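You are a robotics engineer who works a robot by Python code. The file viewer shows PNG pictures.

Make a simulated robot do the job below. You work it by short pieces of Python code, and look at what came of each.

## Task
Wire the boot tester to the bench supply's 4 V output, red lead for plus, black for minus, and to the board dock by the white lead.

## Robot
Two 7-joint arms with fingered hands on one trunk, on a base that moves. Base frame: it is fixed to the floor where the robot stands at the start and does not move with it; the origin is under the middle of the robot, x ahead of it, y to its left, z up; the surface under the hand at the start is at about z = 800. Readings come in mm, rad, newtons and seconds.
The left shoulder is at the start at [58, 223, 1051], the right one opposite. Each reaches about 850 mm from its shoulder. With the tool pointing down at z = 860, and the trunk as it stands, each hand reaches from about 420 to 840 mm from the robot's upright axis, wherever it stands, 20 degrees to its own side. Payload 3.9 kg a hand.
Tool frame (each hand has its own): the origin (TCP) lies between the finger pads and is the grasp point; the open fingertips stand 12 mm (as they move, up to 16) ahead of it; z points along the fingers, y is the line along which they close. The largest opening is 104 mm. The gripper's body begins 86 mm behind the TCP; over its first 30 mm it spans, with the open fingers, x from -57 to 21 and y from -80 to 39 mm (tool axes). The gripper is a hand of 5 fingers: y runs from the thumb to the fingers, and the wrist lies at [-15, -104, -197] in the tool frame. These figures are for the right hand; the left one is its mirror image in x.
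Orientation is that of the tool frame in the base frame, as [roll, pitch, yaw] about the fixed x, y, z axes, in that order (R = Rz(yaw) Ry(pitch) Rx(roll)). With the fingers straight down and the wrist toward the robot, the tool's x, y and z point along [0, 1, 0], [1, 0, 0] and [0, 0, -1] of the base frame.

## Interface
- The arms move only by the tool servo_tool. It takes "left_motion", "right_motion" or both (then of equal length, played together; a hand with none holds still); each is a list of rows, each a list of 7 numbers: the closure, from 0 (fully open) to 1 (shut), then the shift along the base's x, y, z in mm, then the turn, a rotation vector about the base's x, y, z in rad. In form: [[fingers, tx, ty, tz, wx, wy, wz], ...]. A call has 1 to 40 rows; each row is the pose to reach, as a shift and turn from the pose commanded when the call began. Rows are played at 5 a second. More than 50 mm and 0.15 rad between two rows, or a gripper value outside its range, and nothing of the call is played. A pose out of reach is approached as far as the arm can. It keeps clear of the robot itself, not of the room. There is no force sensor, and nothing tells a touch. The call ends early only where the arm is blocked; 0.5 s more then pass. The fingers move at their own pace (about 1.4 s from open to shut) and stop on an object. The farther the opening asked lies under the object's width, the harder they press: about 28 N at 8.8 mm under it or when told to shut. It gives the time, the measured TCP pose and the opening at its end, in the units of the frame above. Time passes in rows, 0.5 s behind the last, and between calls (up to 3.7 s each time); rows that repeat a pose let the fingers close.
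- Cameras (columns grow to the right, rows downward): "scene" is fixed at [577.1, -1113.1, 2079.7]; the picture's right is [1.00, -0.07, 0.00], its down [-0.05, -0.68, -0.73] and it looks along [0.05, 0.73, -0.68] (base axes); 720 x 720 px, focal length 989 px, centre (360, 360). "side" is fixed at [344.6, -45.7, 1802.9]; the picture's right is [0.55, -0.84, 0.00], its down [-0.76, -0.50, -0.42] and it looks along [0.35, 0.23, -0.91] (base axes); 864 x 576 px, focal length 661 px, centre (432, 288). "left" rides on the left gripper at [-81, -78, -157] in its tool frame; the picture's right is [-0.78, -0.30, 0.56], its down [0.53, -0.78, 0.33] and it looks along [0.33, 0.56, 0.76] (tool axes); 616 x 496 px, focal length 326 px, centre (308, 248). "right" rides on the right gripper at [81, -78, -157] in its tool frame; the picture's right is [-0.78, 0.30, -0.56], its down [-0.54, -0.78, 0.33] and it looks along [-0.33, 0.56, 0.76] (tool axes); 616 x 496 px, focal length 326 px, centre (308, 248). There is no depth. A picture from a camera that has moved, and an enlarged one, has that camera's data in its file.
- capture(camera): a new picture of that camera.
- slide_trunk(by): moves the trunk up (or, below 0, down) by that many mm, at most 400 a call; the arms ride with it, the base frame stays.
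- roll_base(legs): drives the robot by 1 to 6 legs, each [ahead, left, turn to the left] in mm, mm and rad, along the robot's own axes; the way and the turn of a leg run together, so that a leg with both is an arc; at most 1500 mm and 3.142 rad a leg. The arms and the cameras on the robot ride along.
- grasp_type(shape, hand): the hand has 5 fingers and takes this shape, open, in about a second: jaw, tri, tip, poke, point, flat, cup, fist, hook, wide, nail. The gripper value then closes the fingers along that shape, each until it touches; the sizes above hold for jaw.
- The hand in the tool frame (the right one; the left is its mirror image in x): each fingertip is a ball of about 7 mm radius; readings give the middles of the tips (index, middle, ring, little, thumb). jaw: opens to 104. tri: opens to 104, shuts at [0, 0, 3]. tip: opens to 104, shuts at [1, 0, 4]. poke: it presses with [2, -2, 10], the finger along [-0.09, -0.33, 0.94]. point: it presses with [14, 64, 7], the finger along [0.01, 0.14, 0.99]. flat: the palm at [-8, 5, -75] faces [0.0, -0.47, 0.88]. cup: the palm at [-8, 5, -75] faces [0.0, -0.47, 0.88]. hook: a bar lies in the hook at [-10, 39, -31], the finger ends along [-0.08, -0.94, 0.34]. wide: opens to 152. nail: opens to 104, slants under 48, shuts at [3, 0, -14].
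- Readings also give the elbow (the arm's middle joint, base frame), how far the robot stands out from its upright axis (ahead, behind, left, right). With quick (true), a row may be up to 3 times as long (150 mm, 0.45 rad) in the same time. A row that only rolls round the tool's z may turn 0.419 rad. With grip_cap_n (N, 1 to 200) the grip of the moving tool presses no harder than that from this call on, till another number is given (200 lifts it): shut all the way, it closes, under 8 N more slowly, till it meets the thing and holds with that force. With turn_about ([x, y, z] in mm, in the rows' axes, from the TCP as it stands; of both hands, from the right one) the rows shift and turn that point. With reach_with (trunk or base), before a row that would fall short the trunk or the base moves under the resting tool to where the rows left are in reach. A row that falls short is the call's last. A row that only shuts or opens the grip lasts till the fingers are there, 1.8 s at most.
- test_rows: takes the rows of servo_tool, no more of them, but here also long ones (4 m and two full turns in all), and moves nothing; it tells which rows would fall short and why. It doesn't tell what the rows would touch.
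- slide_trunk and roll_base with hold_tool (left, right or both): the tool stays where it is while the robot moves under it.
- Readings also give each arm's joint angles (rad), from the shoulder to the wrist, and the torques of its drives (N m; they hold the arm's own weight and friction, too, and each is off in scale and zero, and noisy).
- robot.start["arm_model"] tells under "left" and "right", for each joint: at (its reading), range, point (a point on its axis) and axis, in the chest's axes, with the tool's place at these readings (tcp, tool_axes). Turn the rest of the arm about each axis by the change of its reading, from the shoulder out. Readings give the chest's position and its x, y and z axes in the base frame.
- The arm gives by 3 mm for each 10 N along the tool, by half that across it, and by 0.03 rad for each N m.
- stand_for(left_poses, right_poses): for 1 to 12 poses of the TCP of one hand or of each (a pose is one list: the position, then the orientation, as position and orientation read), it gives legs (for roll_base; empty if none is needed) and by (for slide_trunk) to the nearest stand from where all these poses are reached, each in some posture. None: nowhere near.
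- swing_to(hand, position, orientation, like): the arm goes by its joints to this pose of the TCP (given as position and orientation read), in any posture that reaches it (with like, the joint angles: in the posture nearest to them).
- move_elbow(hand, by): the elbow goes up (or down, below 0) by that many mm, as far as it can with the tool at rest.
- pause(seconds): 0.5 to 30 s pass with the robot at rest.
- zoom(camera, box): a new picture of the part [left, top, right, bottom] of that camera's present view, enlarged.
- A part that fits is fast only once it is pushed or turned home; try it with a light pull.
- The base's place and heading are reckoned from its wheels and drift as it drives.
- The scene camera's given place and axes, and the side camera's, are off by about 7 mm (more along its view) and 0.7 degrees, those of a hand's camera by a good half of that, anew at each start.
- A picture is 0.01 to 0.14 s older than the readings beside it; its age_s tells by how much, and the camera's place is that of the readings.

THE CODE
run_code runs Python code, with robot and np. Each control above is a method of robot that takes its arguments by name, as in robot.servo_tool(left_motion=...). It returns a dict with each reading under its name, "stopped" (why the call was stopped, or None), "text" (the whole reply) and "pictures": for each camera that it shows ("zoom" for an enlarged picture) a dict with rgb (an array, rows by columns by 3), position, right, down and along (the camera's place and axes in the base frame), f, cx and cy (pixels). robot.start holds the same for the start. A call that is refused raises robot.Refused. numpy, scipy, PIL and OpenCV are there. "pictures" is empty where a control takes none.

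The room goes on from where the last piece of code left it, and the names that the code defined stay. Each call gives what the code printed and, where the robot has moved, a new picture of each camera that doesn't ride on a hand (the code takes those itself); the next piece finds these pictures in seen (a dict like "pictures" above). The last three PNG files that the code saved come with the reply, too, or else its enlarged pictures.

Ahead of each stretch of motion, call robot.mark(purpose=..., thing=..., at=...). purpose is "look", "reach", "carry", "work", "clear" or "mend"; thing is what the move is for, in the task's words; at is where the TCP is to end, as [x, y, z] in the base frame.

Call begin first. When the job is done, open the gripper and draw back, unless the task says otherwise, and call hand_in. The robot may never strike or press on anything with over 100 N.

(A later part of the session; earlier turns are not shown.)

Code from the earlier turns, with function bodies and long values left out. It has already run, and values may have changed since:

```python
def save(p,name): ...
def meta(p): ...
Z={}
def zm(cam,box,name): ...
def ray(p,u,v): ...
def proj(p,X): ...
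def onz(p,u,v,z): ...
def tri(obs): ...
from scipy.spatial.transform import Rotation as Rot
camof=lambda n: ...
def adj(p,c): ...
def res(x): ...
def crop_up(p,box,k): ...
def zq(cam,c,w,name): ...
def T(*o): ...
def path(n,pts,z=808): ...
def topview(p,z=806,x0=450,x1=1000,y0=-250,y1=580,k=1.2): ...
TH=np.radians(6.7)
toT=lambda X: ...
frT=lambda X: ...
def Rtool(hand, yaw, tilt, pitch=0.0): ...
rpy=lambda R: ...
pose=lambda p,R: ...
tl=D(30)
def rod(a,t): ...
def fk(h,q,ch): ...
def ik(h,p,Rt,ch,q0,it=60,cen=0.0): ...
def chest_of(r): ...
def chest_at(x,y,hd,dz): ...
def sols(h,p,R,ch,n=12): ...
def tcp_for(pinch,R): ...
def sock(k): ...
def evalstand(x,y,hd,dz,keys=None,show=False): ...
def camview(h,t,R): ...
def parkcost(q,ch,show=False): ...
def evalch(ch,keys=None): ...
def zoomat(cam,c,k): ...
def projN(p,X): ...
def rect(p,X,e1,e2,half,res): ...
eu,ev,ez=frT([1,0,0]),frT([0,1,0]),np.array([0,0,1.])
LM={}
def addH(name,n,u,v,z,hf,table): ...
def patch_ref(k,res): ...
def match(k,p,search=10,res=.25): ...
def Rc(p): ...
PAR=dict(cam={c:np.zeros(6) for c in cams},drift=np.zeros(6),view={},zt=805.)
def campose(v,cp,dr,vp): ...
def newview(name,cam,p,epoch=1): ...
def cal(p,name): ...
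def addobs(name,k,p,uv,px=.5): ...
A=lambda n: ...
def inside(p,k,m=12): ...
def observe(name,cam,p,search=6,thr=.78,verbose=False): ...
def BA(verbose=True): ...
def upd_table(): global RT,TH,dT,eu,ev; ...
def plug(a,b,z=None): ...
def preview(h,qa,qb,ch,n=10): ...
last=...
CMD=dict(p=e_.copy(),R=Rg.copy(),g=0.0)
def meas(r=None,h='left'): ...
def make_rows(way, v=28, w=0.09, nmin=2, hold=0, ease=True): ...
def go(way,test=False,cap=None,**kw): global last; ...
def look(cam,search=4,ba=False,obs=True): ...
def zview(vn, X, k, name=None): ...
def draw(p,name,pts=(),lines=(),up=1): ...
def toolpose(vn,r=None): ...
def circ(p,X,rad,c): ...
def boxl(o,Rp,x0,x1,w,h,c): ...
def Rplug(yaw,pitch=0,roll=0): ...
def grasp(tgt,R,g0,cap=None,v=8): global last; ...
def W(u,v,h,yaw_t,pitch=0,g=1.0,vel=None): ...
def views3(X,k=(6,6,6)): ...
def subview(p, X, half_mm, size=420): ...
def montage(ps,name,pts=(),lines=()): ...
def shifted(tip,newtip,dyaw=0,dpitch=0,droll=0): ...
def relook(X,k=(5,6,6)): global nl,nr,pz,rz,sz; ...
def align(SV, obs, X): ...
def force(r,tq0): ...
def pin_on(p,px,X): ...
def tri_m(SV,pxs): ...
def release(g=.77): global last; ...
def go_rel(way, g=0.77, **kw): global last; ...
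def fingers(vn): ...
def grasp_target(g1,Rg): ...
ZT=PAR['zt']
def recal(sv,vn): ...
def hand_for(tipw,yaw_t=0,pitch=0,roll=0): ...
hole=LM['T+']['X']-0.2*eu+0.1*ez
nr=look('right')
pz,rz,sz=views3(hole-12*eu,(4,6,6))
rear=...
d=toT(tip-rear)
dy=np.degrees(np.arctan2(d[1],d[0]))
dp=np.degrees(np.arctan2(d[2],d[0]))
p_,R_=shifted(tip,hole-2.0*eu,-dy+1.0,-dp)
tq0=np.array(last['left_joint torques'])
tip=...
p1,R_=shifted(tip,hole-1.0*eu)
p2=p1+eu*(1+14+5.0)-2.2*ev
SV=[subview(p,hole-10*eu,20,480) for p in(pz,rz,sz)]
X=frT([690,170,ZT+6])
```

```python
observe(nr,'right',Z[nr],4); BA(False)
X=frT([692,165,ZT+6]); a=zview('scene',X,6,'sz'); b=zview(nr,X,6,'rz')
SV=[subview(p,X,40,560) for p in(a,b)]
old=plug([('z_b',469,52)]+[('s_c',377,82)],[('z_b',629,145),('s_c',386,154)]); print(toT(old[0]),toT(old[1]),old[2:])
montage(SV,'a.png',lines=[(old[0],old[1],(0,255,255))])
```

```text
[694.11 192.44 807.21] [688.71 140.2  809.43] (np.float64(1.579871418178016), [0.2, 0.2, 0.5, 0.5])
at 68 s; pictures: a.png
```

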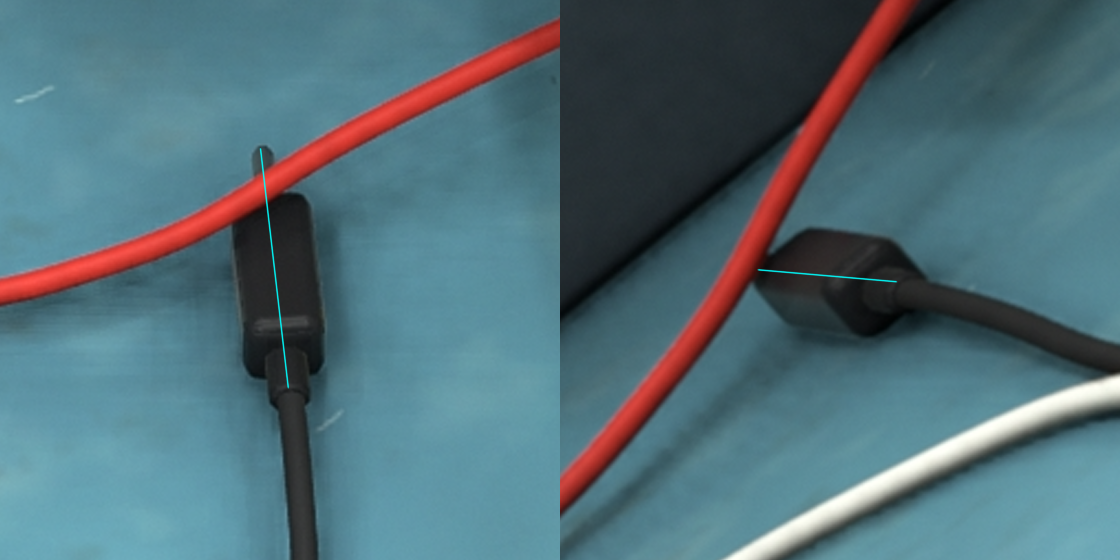

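```python
tipP,endP,yaw=old[0],old[1],old[2]; d1=np.array([np.cos(yaw),np.sin(yaw),0]); g1=tipP-d1*34; g1[2]=ZT+7.6; Rg=Rtool('left',yaw,tl); gt=toT(g1); yt=np.degrees(yaw-TH)
def unload_and_go(back,way,g=.77,**kw):
    # ease the push into a light pull, open, and flow on, all in one call
    global last
    p0,R0=CMD['p'].copy(),CMD['R'].copy(); sh=np.array(back,float)
    rows=[[1.0,*(sh*f),0,0,0] for f in(.4,.8,1.)]+[[g,*sh,0,0,0]]
    CMD['p']=p0+sh; CMD['g']=g
    for r_ in make_rows(way,**kw): rows.append([r_[0],*(np.array(r_[1:4])+sh),*r_[4:]])
    rows=[[float(x) for x in r_] for r_ in rows]
    t=robot.test_rows(left_motion=rows)['text'].split('\n')[0]; print(t)
    if 'every row is in reach' not in t: CMD.update(p=p0,g=1.0); return
    r=robot.servo_tool(left_motion=rows); last=r; CMD.update(p=np.array(way[-1][0],float),R=way[-1][1].copy(),g=way[-1][2])
    p,R=meas(r); print(len(rows),'rows; t',r['t'],'stopped',r['stopped'],'| pos',p,'err(table)',toT(p-CMD['p']),'rot',np.degrees(Rot.from_matrix(R@CMD['R'].T).as_rotvec()),'open',r['left_opening'],'q',r['left_joint angles'],'elbow',toT(r['left_elbow']).round())
robot.mark(purpose='reach',thing='black lead, far plug',at=[float(v) for v in tcp_for(g1,Rg)])
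way=[W(815,187,70,6,0,.77,14),W(770,172,92,35,0,.76),W(710,152,70,72,0,.76),W(gt[0],gt[1]-2,42,yt,0,.76,18),W(gt[0],gt[1],28,yt,0,.76,12)]
unload_and_go(-8.0*eu+2.5*ev,way,w=.11)
nl=look('left'); BA(False)
pz=zview(nl,g1+[0,0,8],3.5,'pz'); sz=zview('scene',g1+[0,0,20],6,'sz'); nr=look('right',obs=False); rz=zview(nr,g1,6,'rz')
tips=fingers(nl); SV=[subview(p,g1+[0,0,8],42,520) for p in(pz,sz,rz)]
montage(SV,'a.png',lines=sum([circ(pz,X,7,(0,0,255)) for X in tips],[])+[(tipP,endP,(0,255,255))])
draw(zview(nr,hole-15*eu,6),'b.png')
```

```text
every row is in reach
22 rows; t 74.4 stopped None | pos [667.7 232.7 832.3] err(table) [-0.1   0.8   0.46] rot [ 0.25  0.18 -0.08] open 24.9 q [1.499, 0.405, -1.998, 0.817, -1.614, 1.909, 0.389] elbow [ 507.   98. 1115.]
Lv31 landmarks 7
at 74 s; pictures: scene, side, a.png, b.png
```

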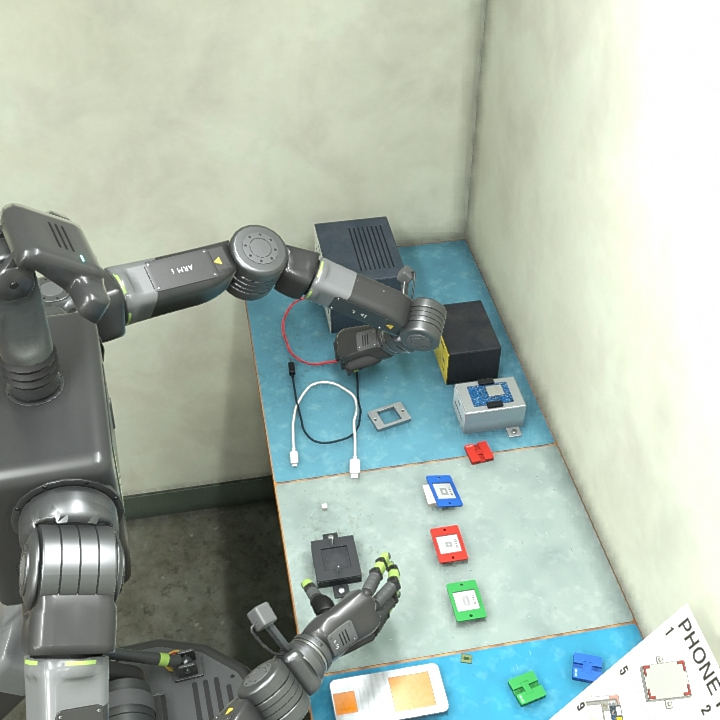

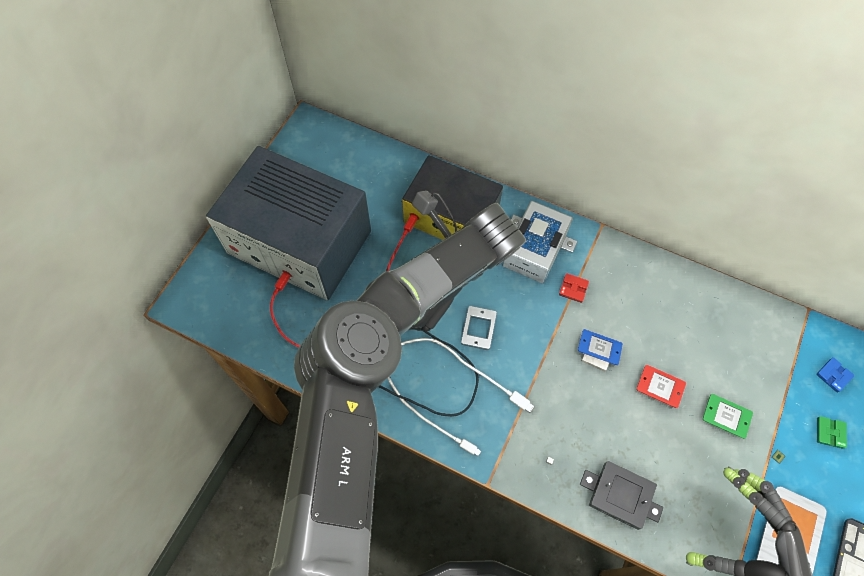

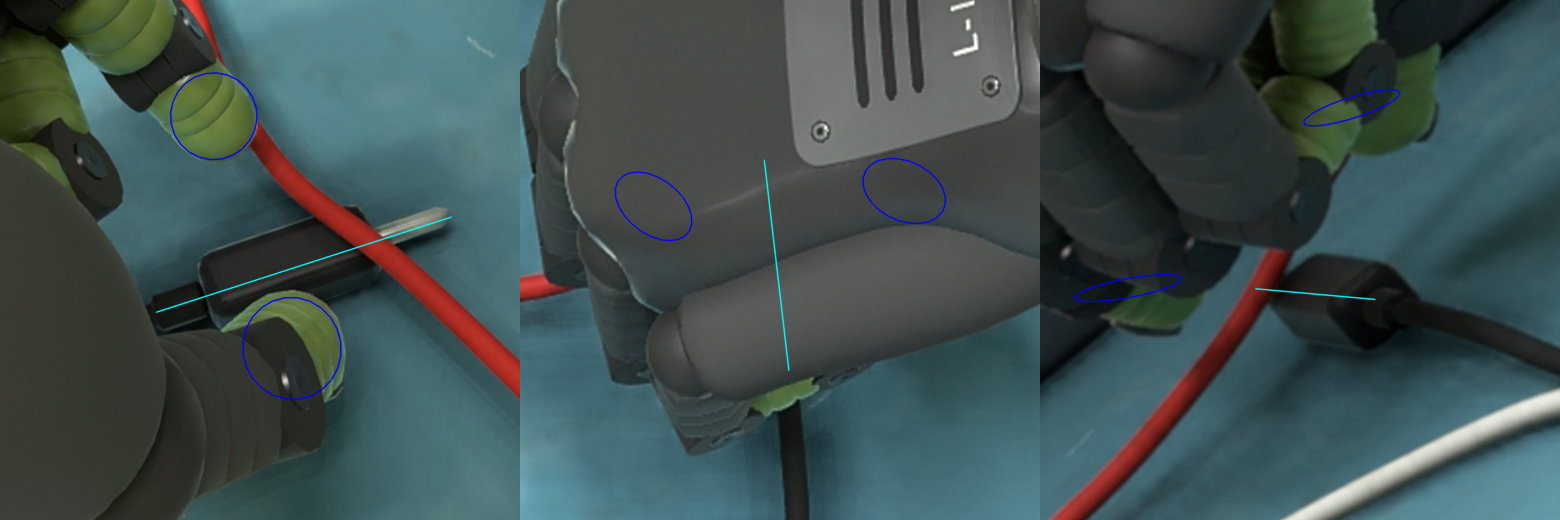

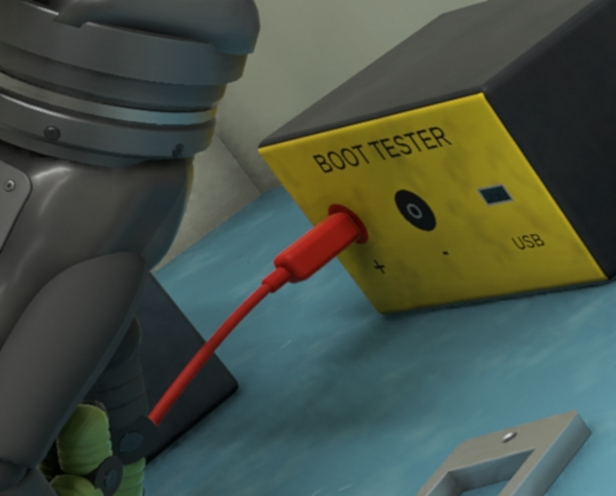

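```python
tipP=onz(SV[0],449,214,ZT+5.6); rearP=onz(SV[0],204,296,ZT+6.0); d=tipP-rearP; print(toT(tipP),np.linalg.norm(d),np.degrees(np.arctan2(d[1],d[0])-TH))
Rp=Rplug(yaw)
for px,h in[((345,225),13),((295,187),8),((258,135),3),((225,80),2)]: print(Rp.T@(onz(SV[0],*px,ZT+h)-tipP))
g1=tipP-d1*35.5; g1[2]=ZT+7.9
grasp(grasp_target(g1,Rg),Rg,.81,v=7)
nl=look('left',obs=False)
pz=zview(nl,g1+d1*8,4,'pz'); rz=zview(nr,g1,6,'rz')
montage([subview(p,g1+d1*5,36,520) for p in(pz,rz)],'a.png')
```

```text
[693.17 192.53 806.48] 44.13534595205662 84.04250860200054
[-18.55   1.13   7.4 ]
[-23.31  12.66   2.4 ]
[-25.46  27.01  -2.6 ]
[-27.42  40.75  -3.6 ]
offset [0.25 0.79 1.28]
7 rows; t 76.9 None pos [665.  229.8 812. ] err [-1.79 -0.05  1.16] open 7.1 tips [[-0.7, 10.9, 3.9], [8.3, -2.6, -50.9], [25.2, -7.6, -60.6], [35.8, -7.9, -66.7], [0.0, -11.1, 3.4]] tq [16.92, -0.75, 2.61, -0.5, -0.19, 0.37, -0.24]
at 77 s; pictures: scene, side, a.png
```

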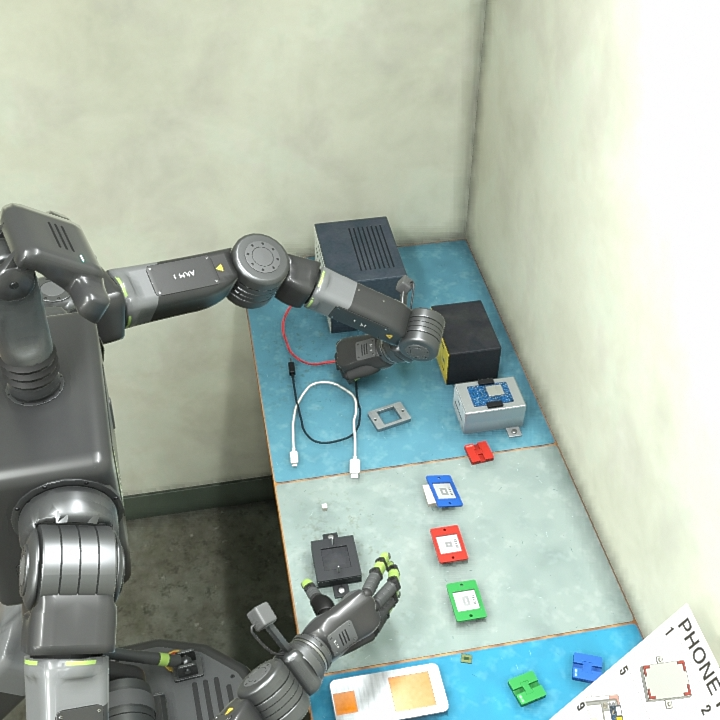

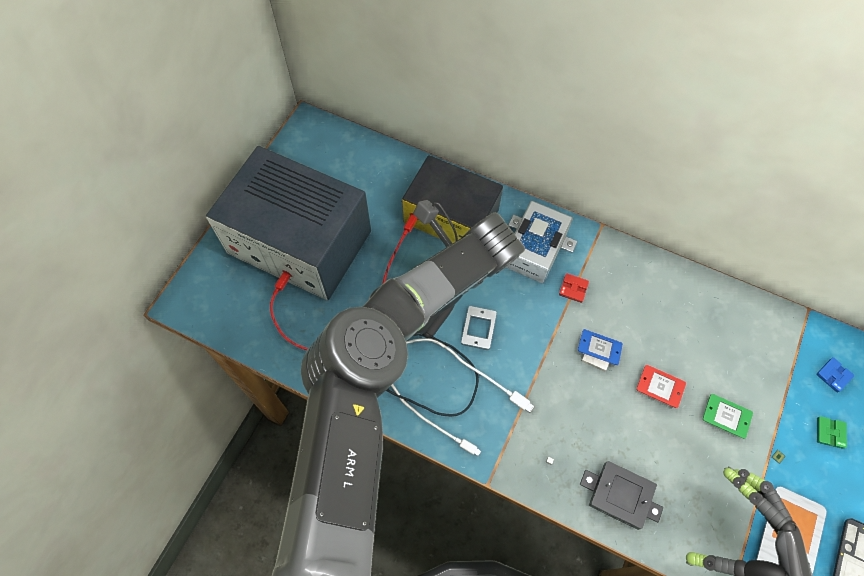

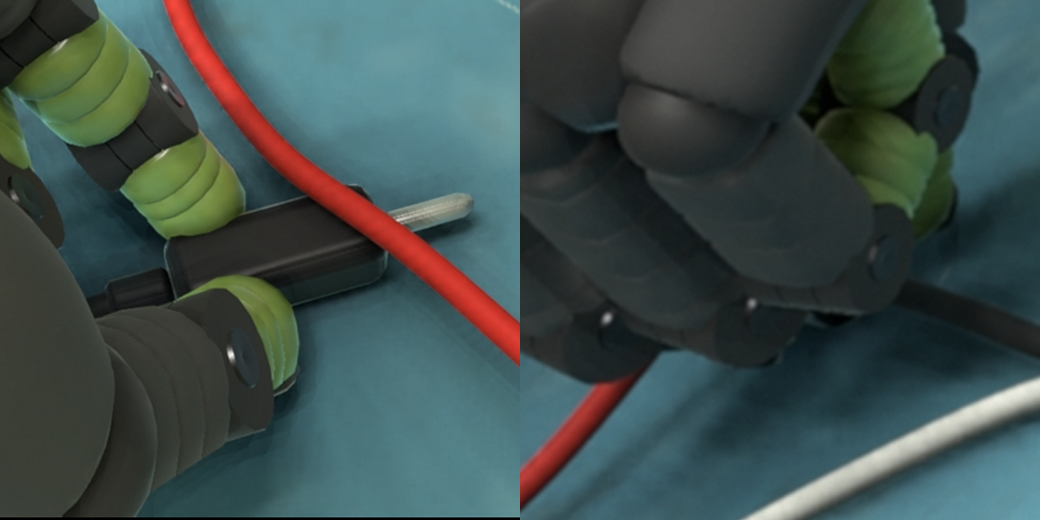

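```python
observe(nl,'left',Z[nl],4); BA(False); upd_table(); ZT=PAR['zt']
sv=cal(subview(pz,g1+d1*5,36,520),nl)
tipP=onz(sv,473,203,ZT+5.8); endP=onz(sv,107,297,ZT+6.2); d=tipP-endP; yw=np.arctan2(d[1],d[0]); print(np.linalg.norm(d),np.degrees(yw-TH))
tp,Rt_=toolpose(nl); INH=dict(tip=Rt_.T@(tipP-tp),R=Rt_.T@Rplug(yw,0)); print(INH['tip'])
hole=LM['T-']['X']-0.2*eu+0.1*ez
robot.mark(purpose='carry',thing='black lead, far plug, to the tester minus socket',at=[float(v) for v in hand_for(hole+14*eu)[0]])
pa,Ra=hand_for(hole-7*eu); pb,Rb=hand_for(hole-35*eu-3*ev+2*ez,10)
way=[(CMD['p']-d1*14+[0,0,2],CMD['R'],1.0,8),W(690,122,13,80,0,1.0,10),W(705,116,36,62,0,1.0,14),W(742,126,48,32,0,1.0,16),(pb,Rb,1.0,14),(pa,Ra,1.0,9)]
go(way,test=True,w=.11); go(way,w=.11)
nl=look('left'); nr=look('right'); BA(False)
pz,rz,sz=views3(hole-12*eu,(4,6,6))
SV=[subview(p,hole-24*eu,32,600) for p in(pz,rz,sz)]
montage(SV,'a.png',lines=[(hole,hole-60*eu,(0,255,0))])
```

```text
52.93663672509977 79.85084489874195
[-31.93  -4.1   23.68]
20 rows: every row is in reach
left fingertips at the last pose, as now bent (base frame): [[776.0, 246.0, 845.0], [744.0, 226.0, 888.0], [726.0, 219.0, 887.0], [713.0, 216.0, 887.0], [779.0, 225.0, 845.0]]
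20 rows; t 81.3 stopped None | pos [774.4 235.5 848.4] err(table) [-0.78  0.15  0.72] rot err deg [ 0.   -0.26  0.12] open 7.7
  q [1.696, 0.656, -2.187, 1.426, -2.265, 1.271, -0.316] elbow [ 470.  171. 1169.] tips [-0.7, 10.9, 3.9] [-0.3, -12.3, 2.9] tq [16.48, -0.71, 4.41, -0.51, -0.74, 0.33, -0.09]
Lv34 landmarks 3
Rv35 landmarks 6
at 81 s; pictures: scene, side, a.png
```

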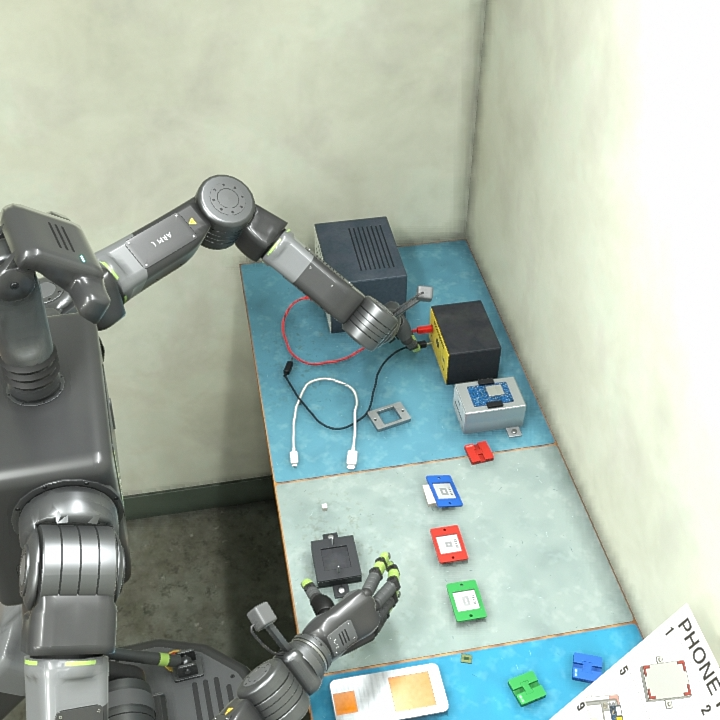

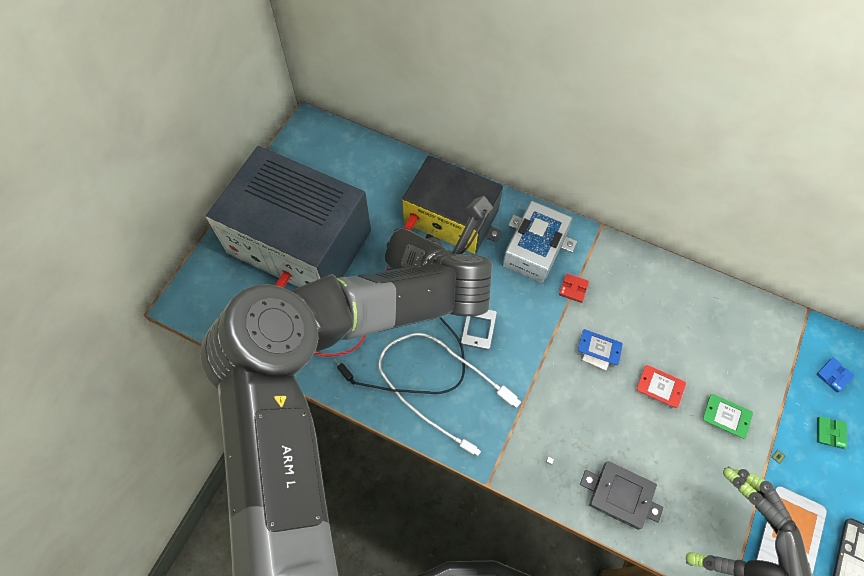

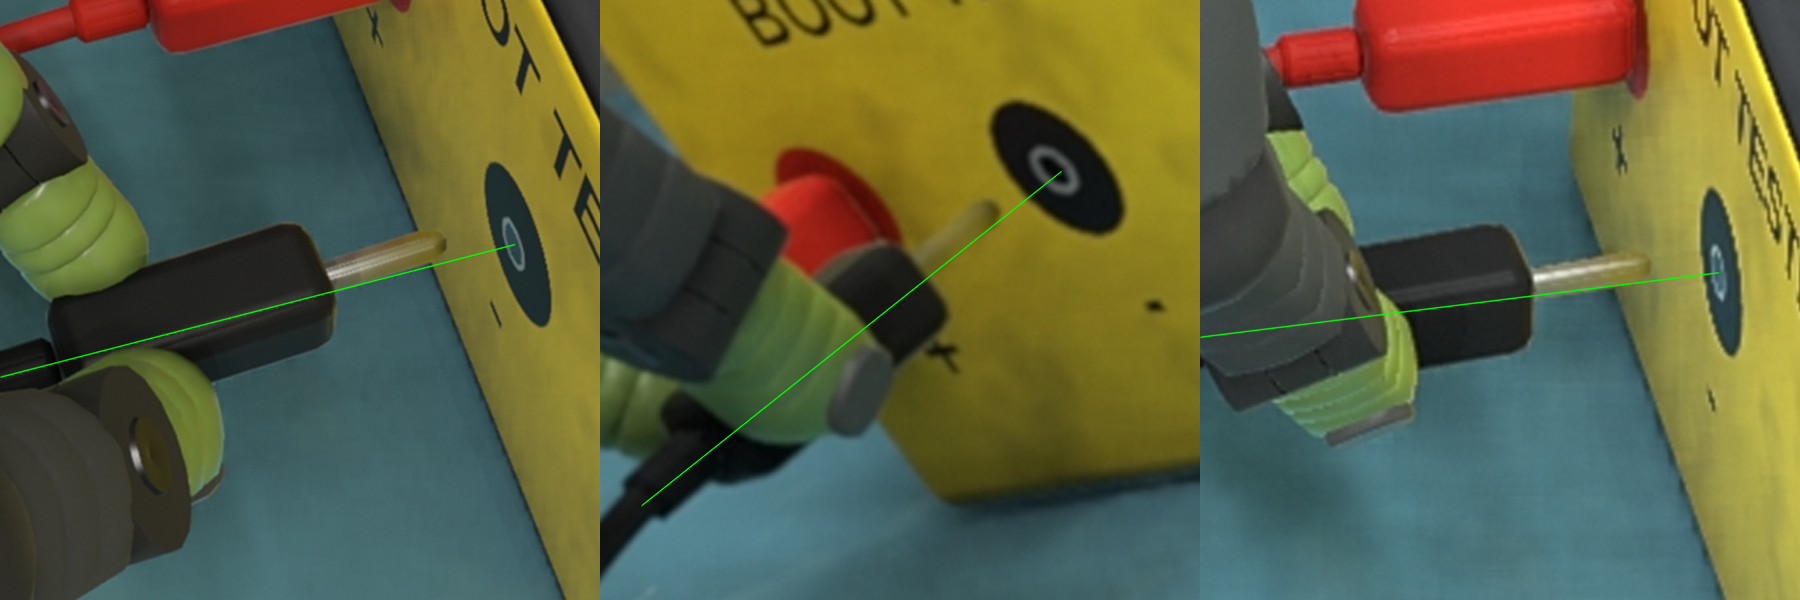

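```python
tip,root,rear=align(SV,[((514,244),(447,240),(329,273),(52,361)),((1055,170),(997,205),(915,268),(700,440)),((1718,273),(1652,264),(1534,283),None)],hole)
d=toT(tip-rear); dy=np.degrees(np.arctan2(d[1],d[0])); dp=np.degrees(np.arctan2(d[2],d[0])); print(dy,dp)
p_,R_=shifted(tip,hole-2.0*eu,-dy+1.0,-dp)
go([(p_,R_,1.0)],v=3,nmin=3,hold=1); tq0=np.array(last['left_joint torques'])
relook(hole-10*eu)
SV=[subview(p,hole-8*eu,14) for p in(pz,rz,sz)]
montage(SV,'a.png')
```

```text
1 [-6.73  2.22  0.37] [0.0, 0.0, 0.0]
2 [-19.81   1.37   0.78] [0.5, 0.5, 0.2]
3 [-50.95  -0.43   1.22] [0.2, 0.2]
yaw 3.7 pitch -1.8
3.432106719324664 -1.1085699003308271
4 rows; t 82.3 stopped None | pos [779.7 234.6 846.1] err(table) [-0.25 -0.85 -0.42] rot err deg [-0.31 -0.06  0.1 ] open 7.7
  q [1.693, 0.667, -2.192, 1.428, -2.299, 1.227, -0.326] elbow [ 467.  173. 1167.] tips [-0.7, 10.9, 3.9] [-0.3, -12.3, 2.9] tq [16.59, -0.98, 4.36, -0.41, -0.76, 0.23, -0.06]
at 82 s; pictures: scene, side, a.png
```

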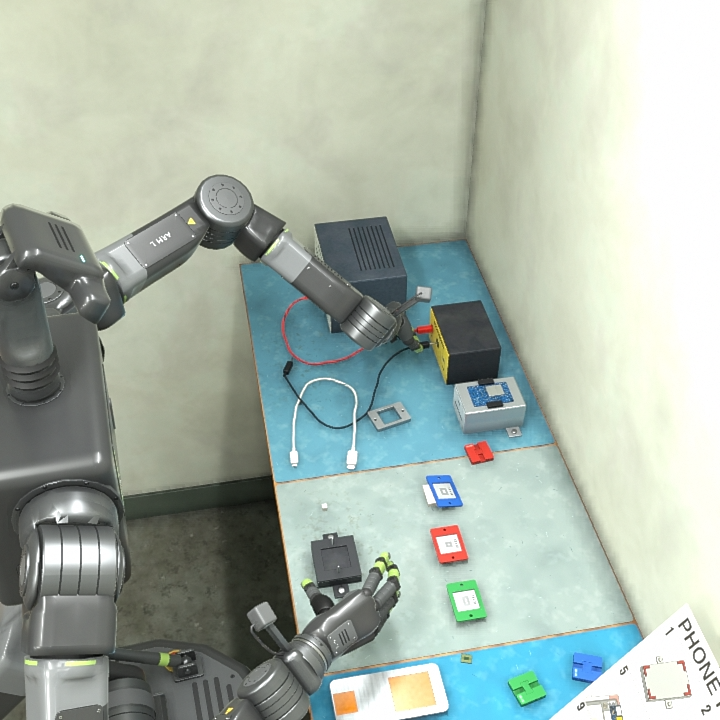

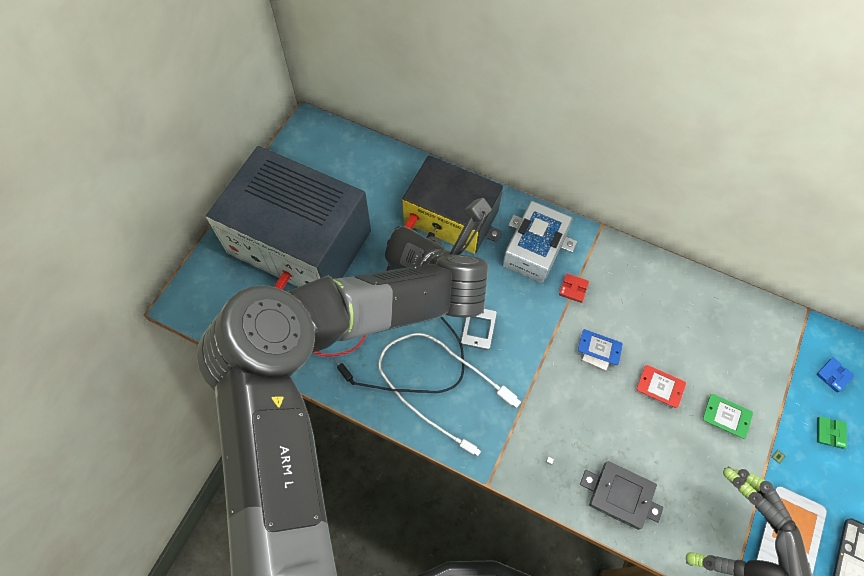

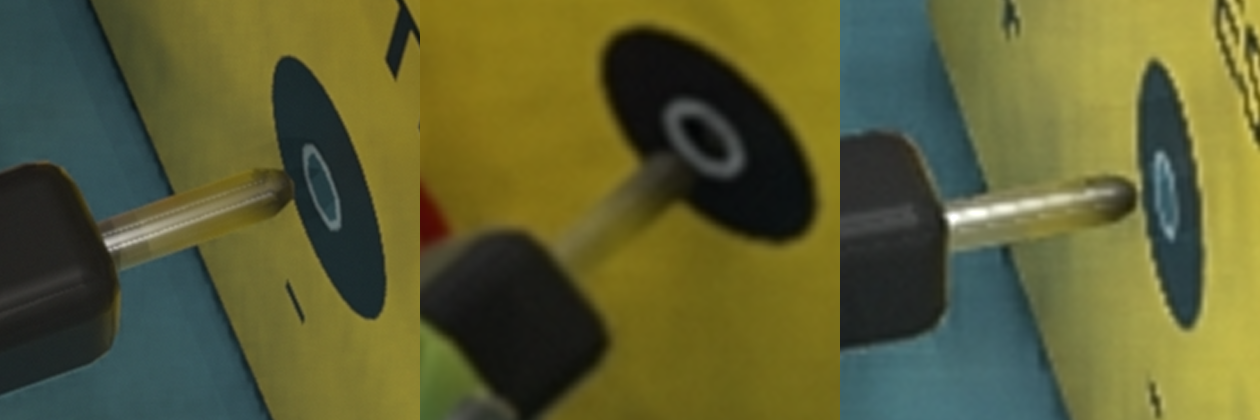

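```python
tip,root=align(SV,[((322,186),(294,186),(108,246)),((705,138),(689,161),(562,262)),((1164,195),(1136,194),(947,226))],hole)
p1,R_=shifted(tip,hole-0.8*eu)
p2=p1+eu*(0.8+14+8.0)-2.8*ev
robot.mark(purpose='work',thing='black plug into the tester minus socket',at=[float(v) for v in p1+15*eu])
go([(p1,R_,1.0,1.0),(p1+eu*5,R_,1.0,2),(p1+eu*12-0.9*ev,R_,1.0,3),(p2,R_,1.0,3)],hold=1); print(force(last,tq0))
relook(hole-15*eu,(4,6,6))
SV=[subview(p,hole-18*eu,28,520) for p in(pz,rz,sz)]
montage(SV,'a.png',lines=[(hole,hole-60*eu,(0,255,0))])
X=frT([567,165,ZT+6]); SB=[subview(p,X,45,500) for p in(zview('side',X,6),zview('scene',X,6))]; montage(SB,'b.png')
```

```text
1 [-1.54  0.91 -0.68] [0.1, 0.2, 0.2]
2 [-14.57  -0.02  -0.38] [0.5, 0.8, 0.3]
yaw 4.1 pitch -1.3
13 rows; t 85.0 stopped None | pos [798.1 236.  847.9] err(table) [-5.36  2.2   0.7 ] rot err deg [-0.14  0.14  0.57] open 6.0
  q [1.672, 0.614, -2.173, 1.325, -2.262, 1.21, -0.377] elbow [ 478.  159. 1162.] tips [-0.7, 10.9, 3.9] [0.4, -9.9, 1.7] tq [19.28, -5.29, 7.01, -1.39, -1.89, -1.52, 0.03]
(array([10.31, -2.52, -0.71]), array([-0.01, -0.95,  0.01, -0.53, -0.04,  0.03, -0.14]))
at 85 s; pictures: scene, side, a.png, b.png
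```

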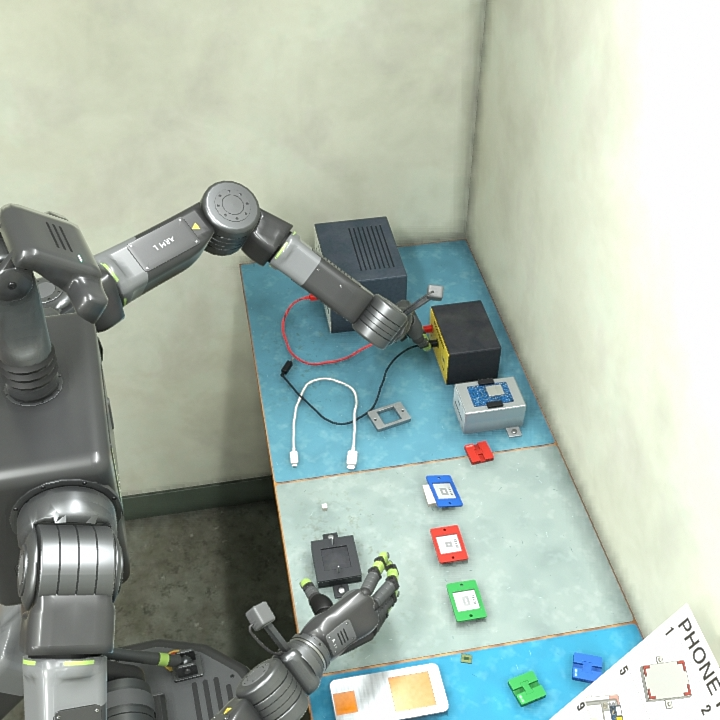

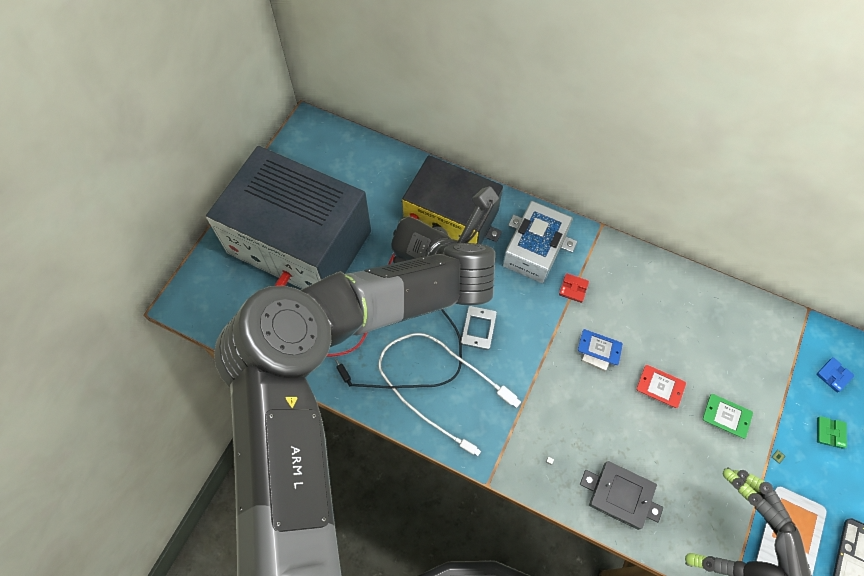

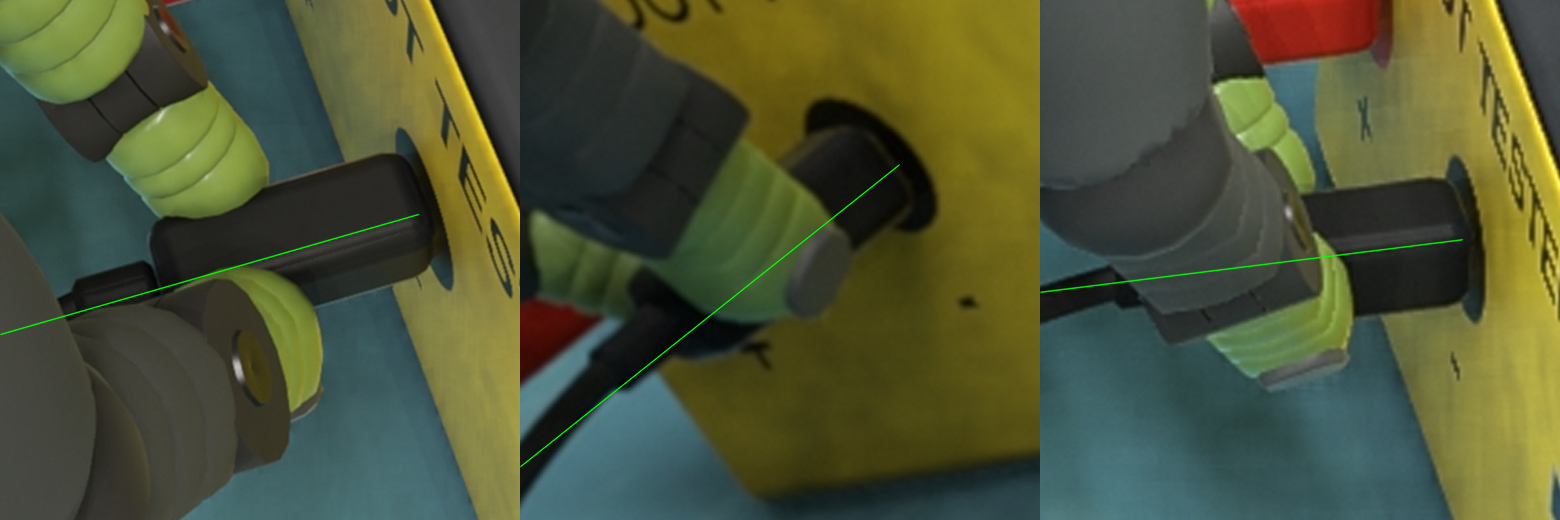

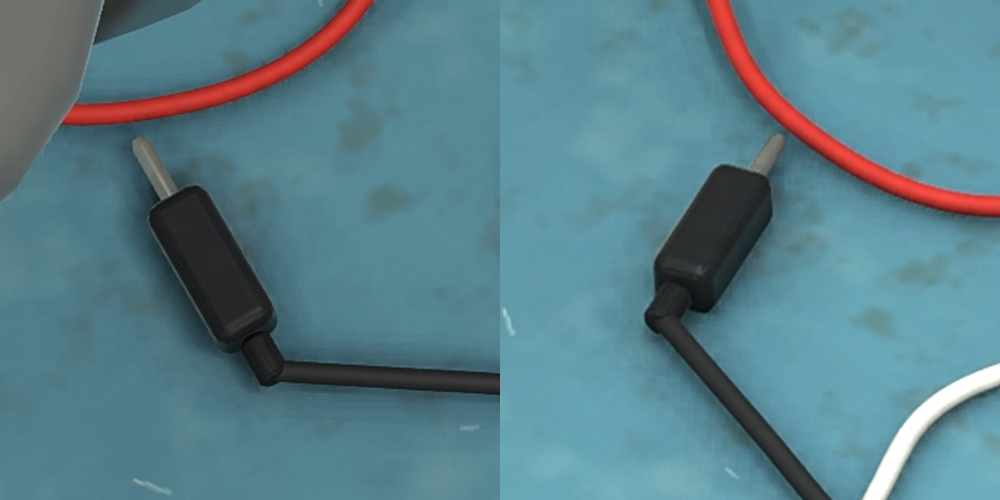

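```python
tipP,e1=tri_m(SB,[(138,138),(780,135)]); endP,e2=tri_m(SB,[(271,377),(660,321)])
d=tipP-endP; yaw=np.arctan2(d[1],d[0]); print(toT(tipP)-[0,0,ZT],toT(endP)-[0,0,ZT],e1,e2,np.degrees(yaw-TH),np.linalg.norm(d))
d1=np.array([np.cos(yaw),np.sin(yaw),0]); g1=tipP-d1*33; g1[2]=ZT+7.8; Rg=Rtool('left',yaw,tl); gt=toT(g1); yt=np.degrees(yaw-TH)
robot.mark(purpose='reach',thing='black lead, near plug',at=[float(v) for v in tcp_for(g1,Rg)])
way=[W(812,145,70,4,0,.78,14),W(740,145,95,18,0,.76),W(610,155,78,yt-8,0,.75),W(gt[0],gt[1]-1,42,yt,0,.75,20),W(gt[0],gt[1],28,yt,0,.75,12)]
unload_and_go(-8.0*eu+2.5*ev,way,g=.79,w=.11)
nl=look('left'); BA(False)
pz=zview(nl,g1+[0,0,8],3.5,'pz'); nr=look('right',obs=False); rz=zview(nr,g1,6,'rz')
tips=fingers(nl); SV=[subview(p,g1+[0,0,8],42,520) for p in(pz,rz)]
montage(SV,'a.png',lines=sum([circ(pz,X,7,(0,0,255)) for X in tips],[])+[(tipP,endP,(0,255,255))])
draw(zview('scene',hole-15*eu,6),'b.png')
```

```text
[576.28 193.35   6.73] [548.55 150.36   5.2 ] [0.0, 0.0] [0.3, 0.3] 57.17174078553364 51.17281697888294
every row is in reach
20 rows; t 90.5 stopped None | pos [534.2 225.  832.1] err(table) [-0.23  0.24 -0.1 ] rot [-0.07  0.07 -0.29] open 24.5 q [1.635, 0.866, -2.136, 1.876, -1.883, 1.836, 0.595] elbow [ 420.  215. 1152.]
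Lv40 landmarks 4
at 90 s; pictures: scene, side, a.png, b.png
```

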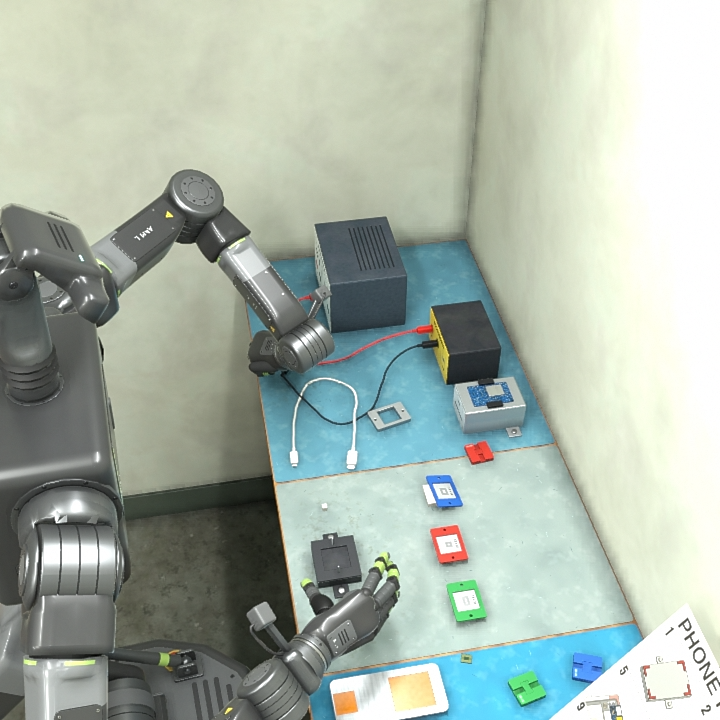

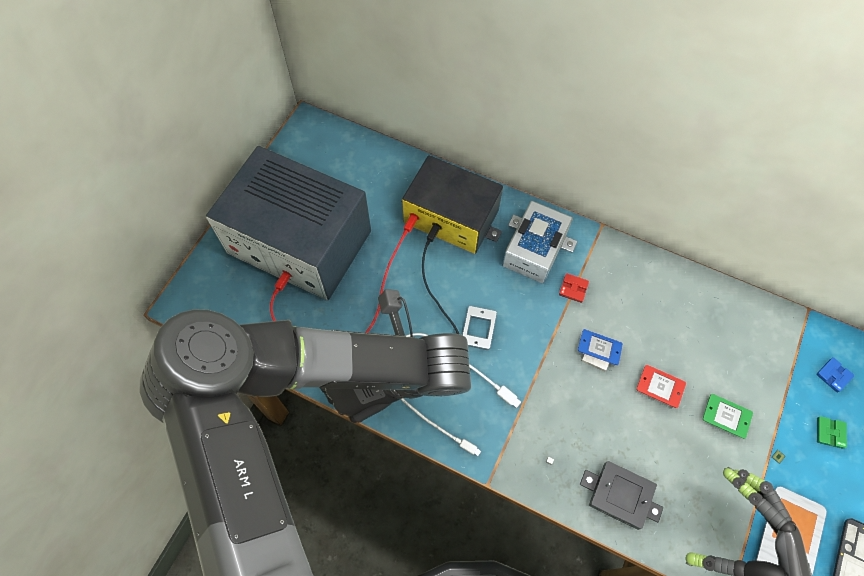

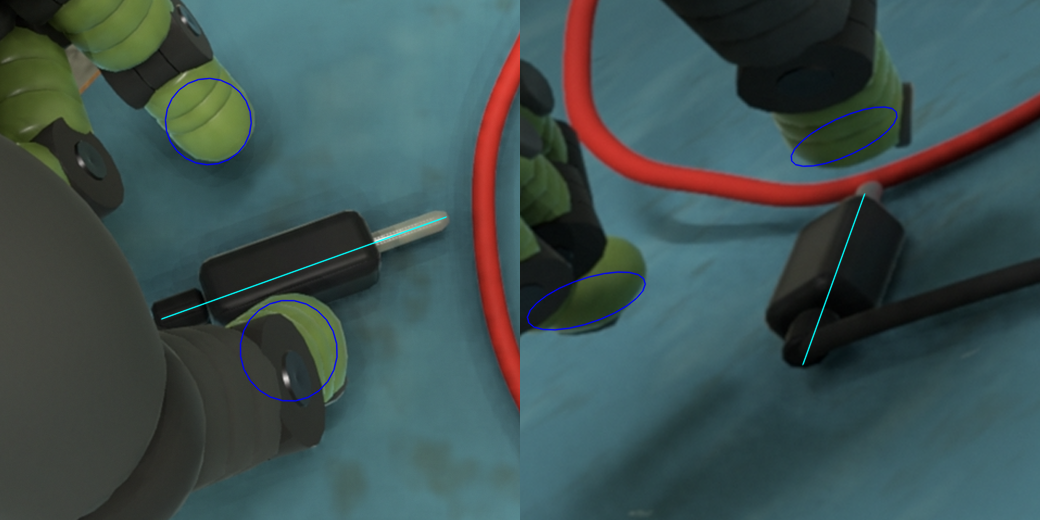

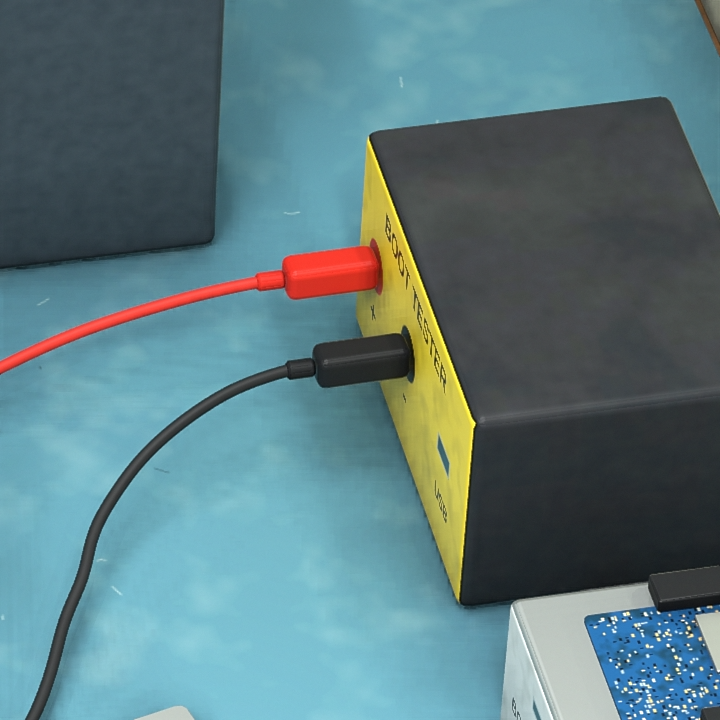

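```python
tipP=onz(SV[0],449,218,ZT+5.8); endP=onz(SV[0],157,319,ZT+5.8); d=tipP-endP; yaw=np.arctan2(d[1],d[0]); print(toT(tipP),np.linalg.norm(d),np.degrees(yaw-TH))
d1=np.array([np.cos(yaw),np.sin(yaw),0]); g1=tipP-d1*33.5; g1[2]=ZT+7.9; Rg=Rtool('left',yaw,tl)
grasp(grasp_target(g1,Rg),Rg,.79,v=7)
nl=look('left'); BA(False)
pz=zview(nl,g1+d1*8,4,'pz'); rz=zview(nr,g1,6,'rz')
SV=[subview(p,g1+d1*5,36,520) for p in(pz,rz)]; montage(SV,'a.png')
```

```text
[576.55 193.83 807.04] 52.38718970373157 57.166435386667445
offset [-0.14  0.18  0.01]
7 rows; t 93.9 None pos [533.9 224.8 811.6] err [-0.65  0.08 -0.49] open 7.4 tips [[-0.6, 9.8, 3.4], [8.5, -2.9, -58.6], [24.7, -5.0, -64.5], [35.8, -5.6, -70.7], [0.3, -10.6, 3.0]] tq [11.86, -1.18, 4.12, 1.27, -0.04, 0.46, -0.17]
Lv42 landmarks 3
at 94 s; pictures: scene, side, a.png
```

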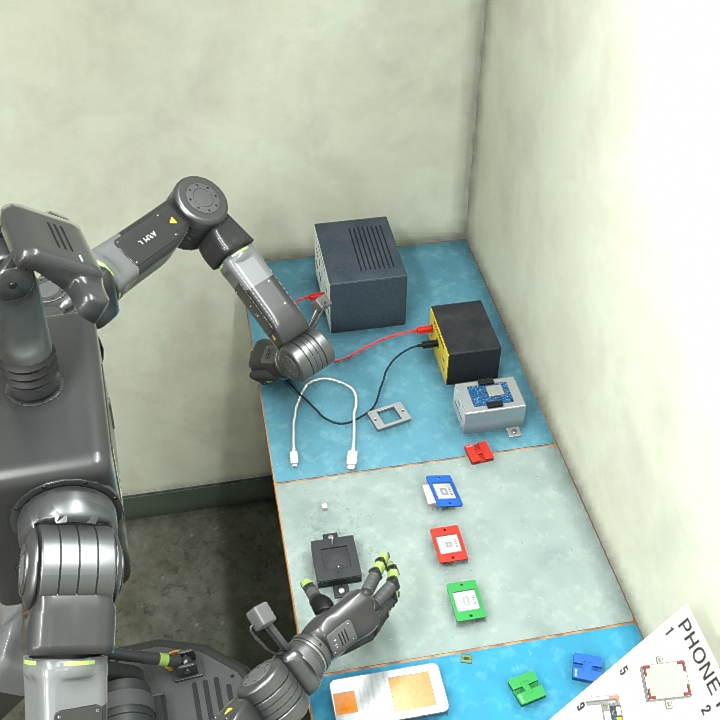

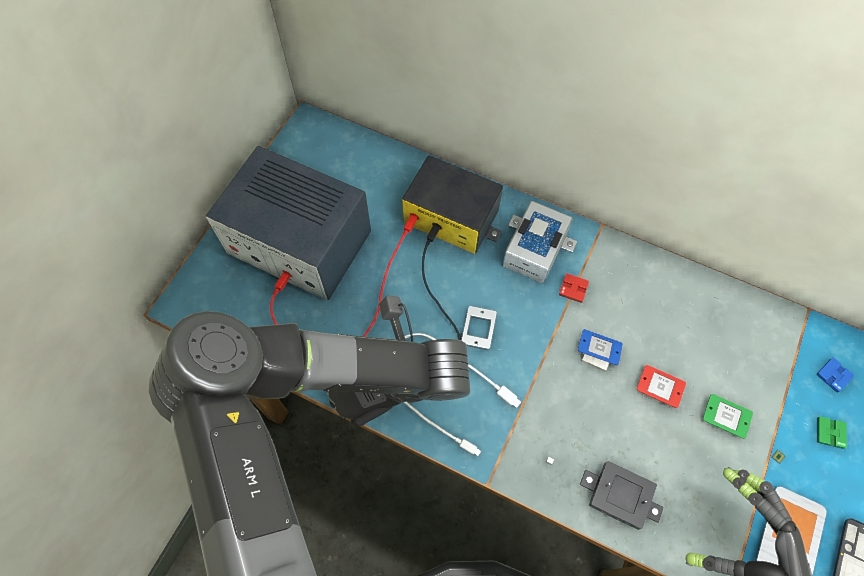

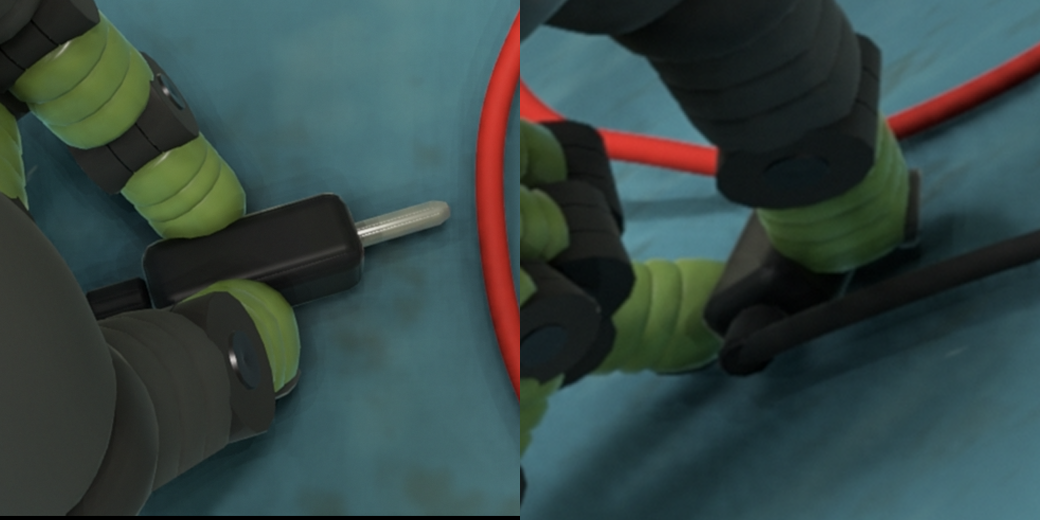

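```python
upd_table(); ZT=PAR['zt']
tipP=onz(SV[0],451,210,ZT+5.8); rearP=onz(SV[0],148,292,ZT+5.8); d=tipP-rearP; yw=np.arctan2(d[1],d[0]); print(np.linalg.norm(d),np.degrees(yw-TH))
rootP=onz(SV[0],359,235,ZT+5.8); d=tipP-rootP; print(np.degrees(np.arctan2(d[1],d[0])-TH))
tp,Rt_=toolpose(nl); INH=dict(tip=Rt_.T@(tipP-tp),R=Rt_.T@Rplug(yw,0)); print(INH['tip'])
hole=LM['S-']['X']-0.2*eu+0.15*ez
robot.mark(purpose='carry',thing='black lead, near plug, to the supply 4 V minus socket',at=[float(v) for v in hand_for(hole+14*eu)[0]])
pa,Ra=hand_for(hole-7*eu); pb,Rb=hand_for(hole-24*eu-6*ev+8*ez,6)
way=[(CMD['p']+[0,0,16],CMD['R'],1.0,9),W(572,178,52,45,0,1.0,14),W(590,228,62,22,0,1.0,15),(pb,Rb,1.0,13),(pa,Ra,1.0,8)]
go(way,test=True,w=.11); go(way,w=.11)
nl=look('left'); nr=look('right'); BA(False)
pz,rz,sz=views3(hole-12*eu,(4,6,6))
SV=[subview(p,hole-24*eu,32,600) for p in(pz,rz,sz)]
montage(SV,'a.png',lines=[(hole,hole-60*eu,(0,255,0))])
draw(zview('scene',frT([660,130,ZT]),3.5),'b.png')
```

```text
44.22557209170072 53.2849490318268
53.3475230263594
[-28.46  -2.02  22.14]
16 rows: every row is in reach
left fingertips at the last pose, as now bent (base frame): [[580.0, 358.0, 845.0], [544.0, 338.0, 894.0], [527.0, 332.0, 892.0], [515.0, 330.0, 891.0], [582.0, 337.0, 846.0]]
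16 rows; t 97.5 stopped None | pos [579.2 347.6 847.4] err(table) [ 0.03  0.14 -0.64] rot err deg [0.15 0.17 0.12] open 7.7
  q [1.731, 1.375, -2.189, 1.946, -2.618, 1.25, -0.445] elbow [ 270.  287. 1153.] tips [-1.8, 9.9, 3.5] [-2.8, -11.0, 3.2] tq [7.74, -2.42, 5.18, 1.39, -0.77, 0.31, -0.08]
Lv43 landmarks 4
Rv44 landmarks 20
at 98 s; pictures: scene, side, a.png, b.png
```

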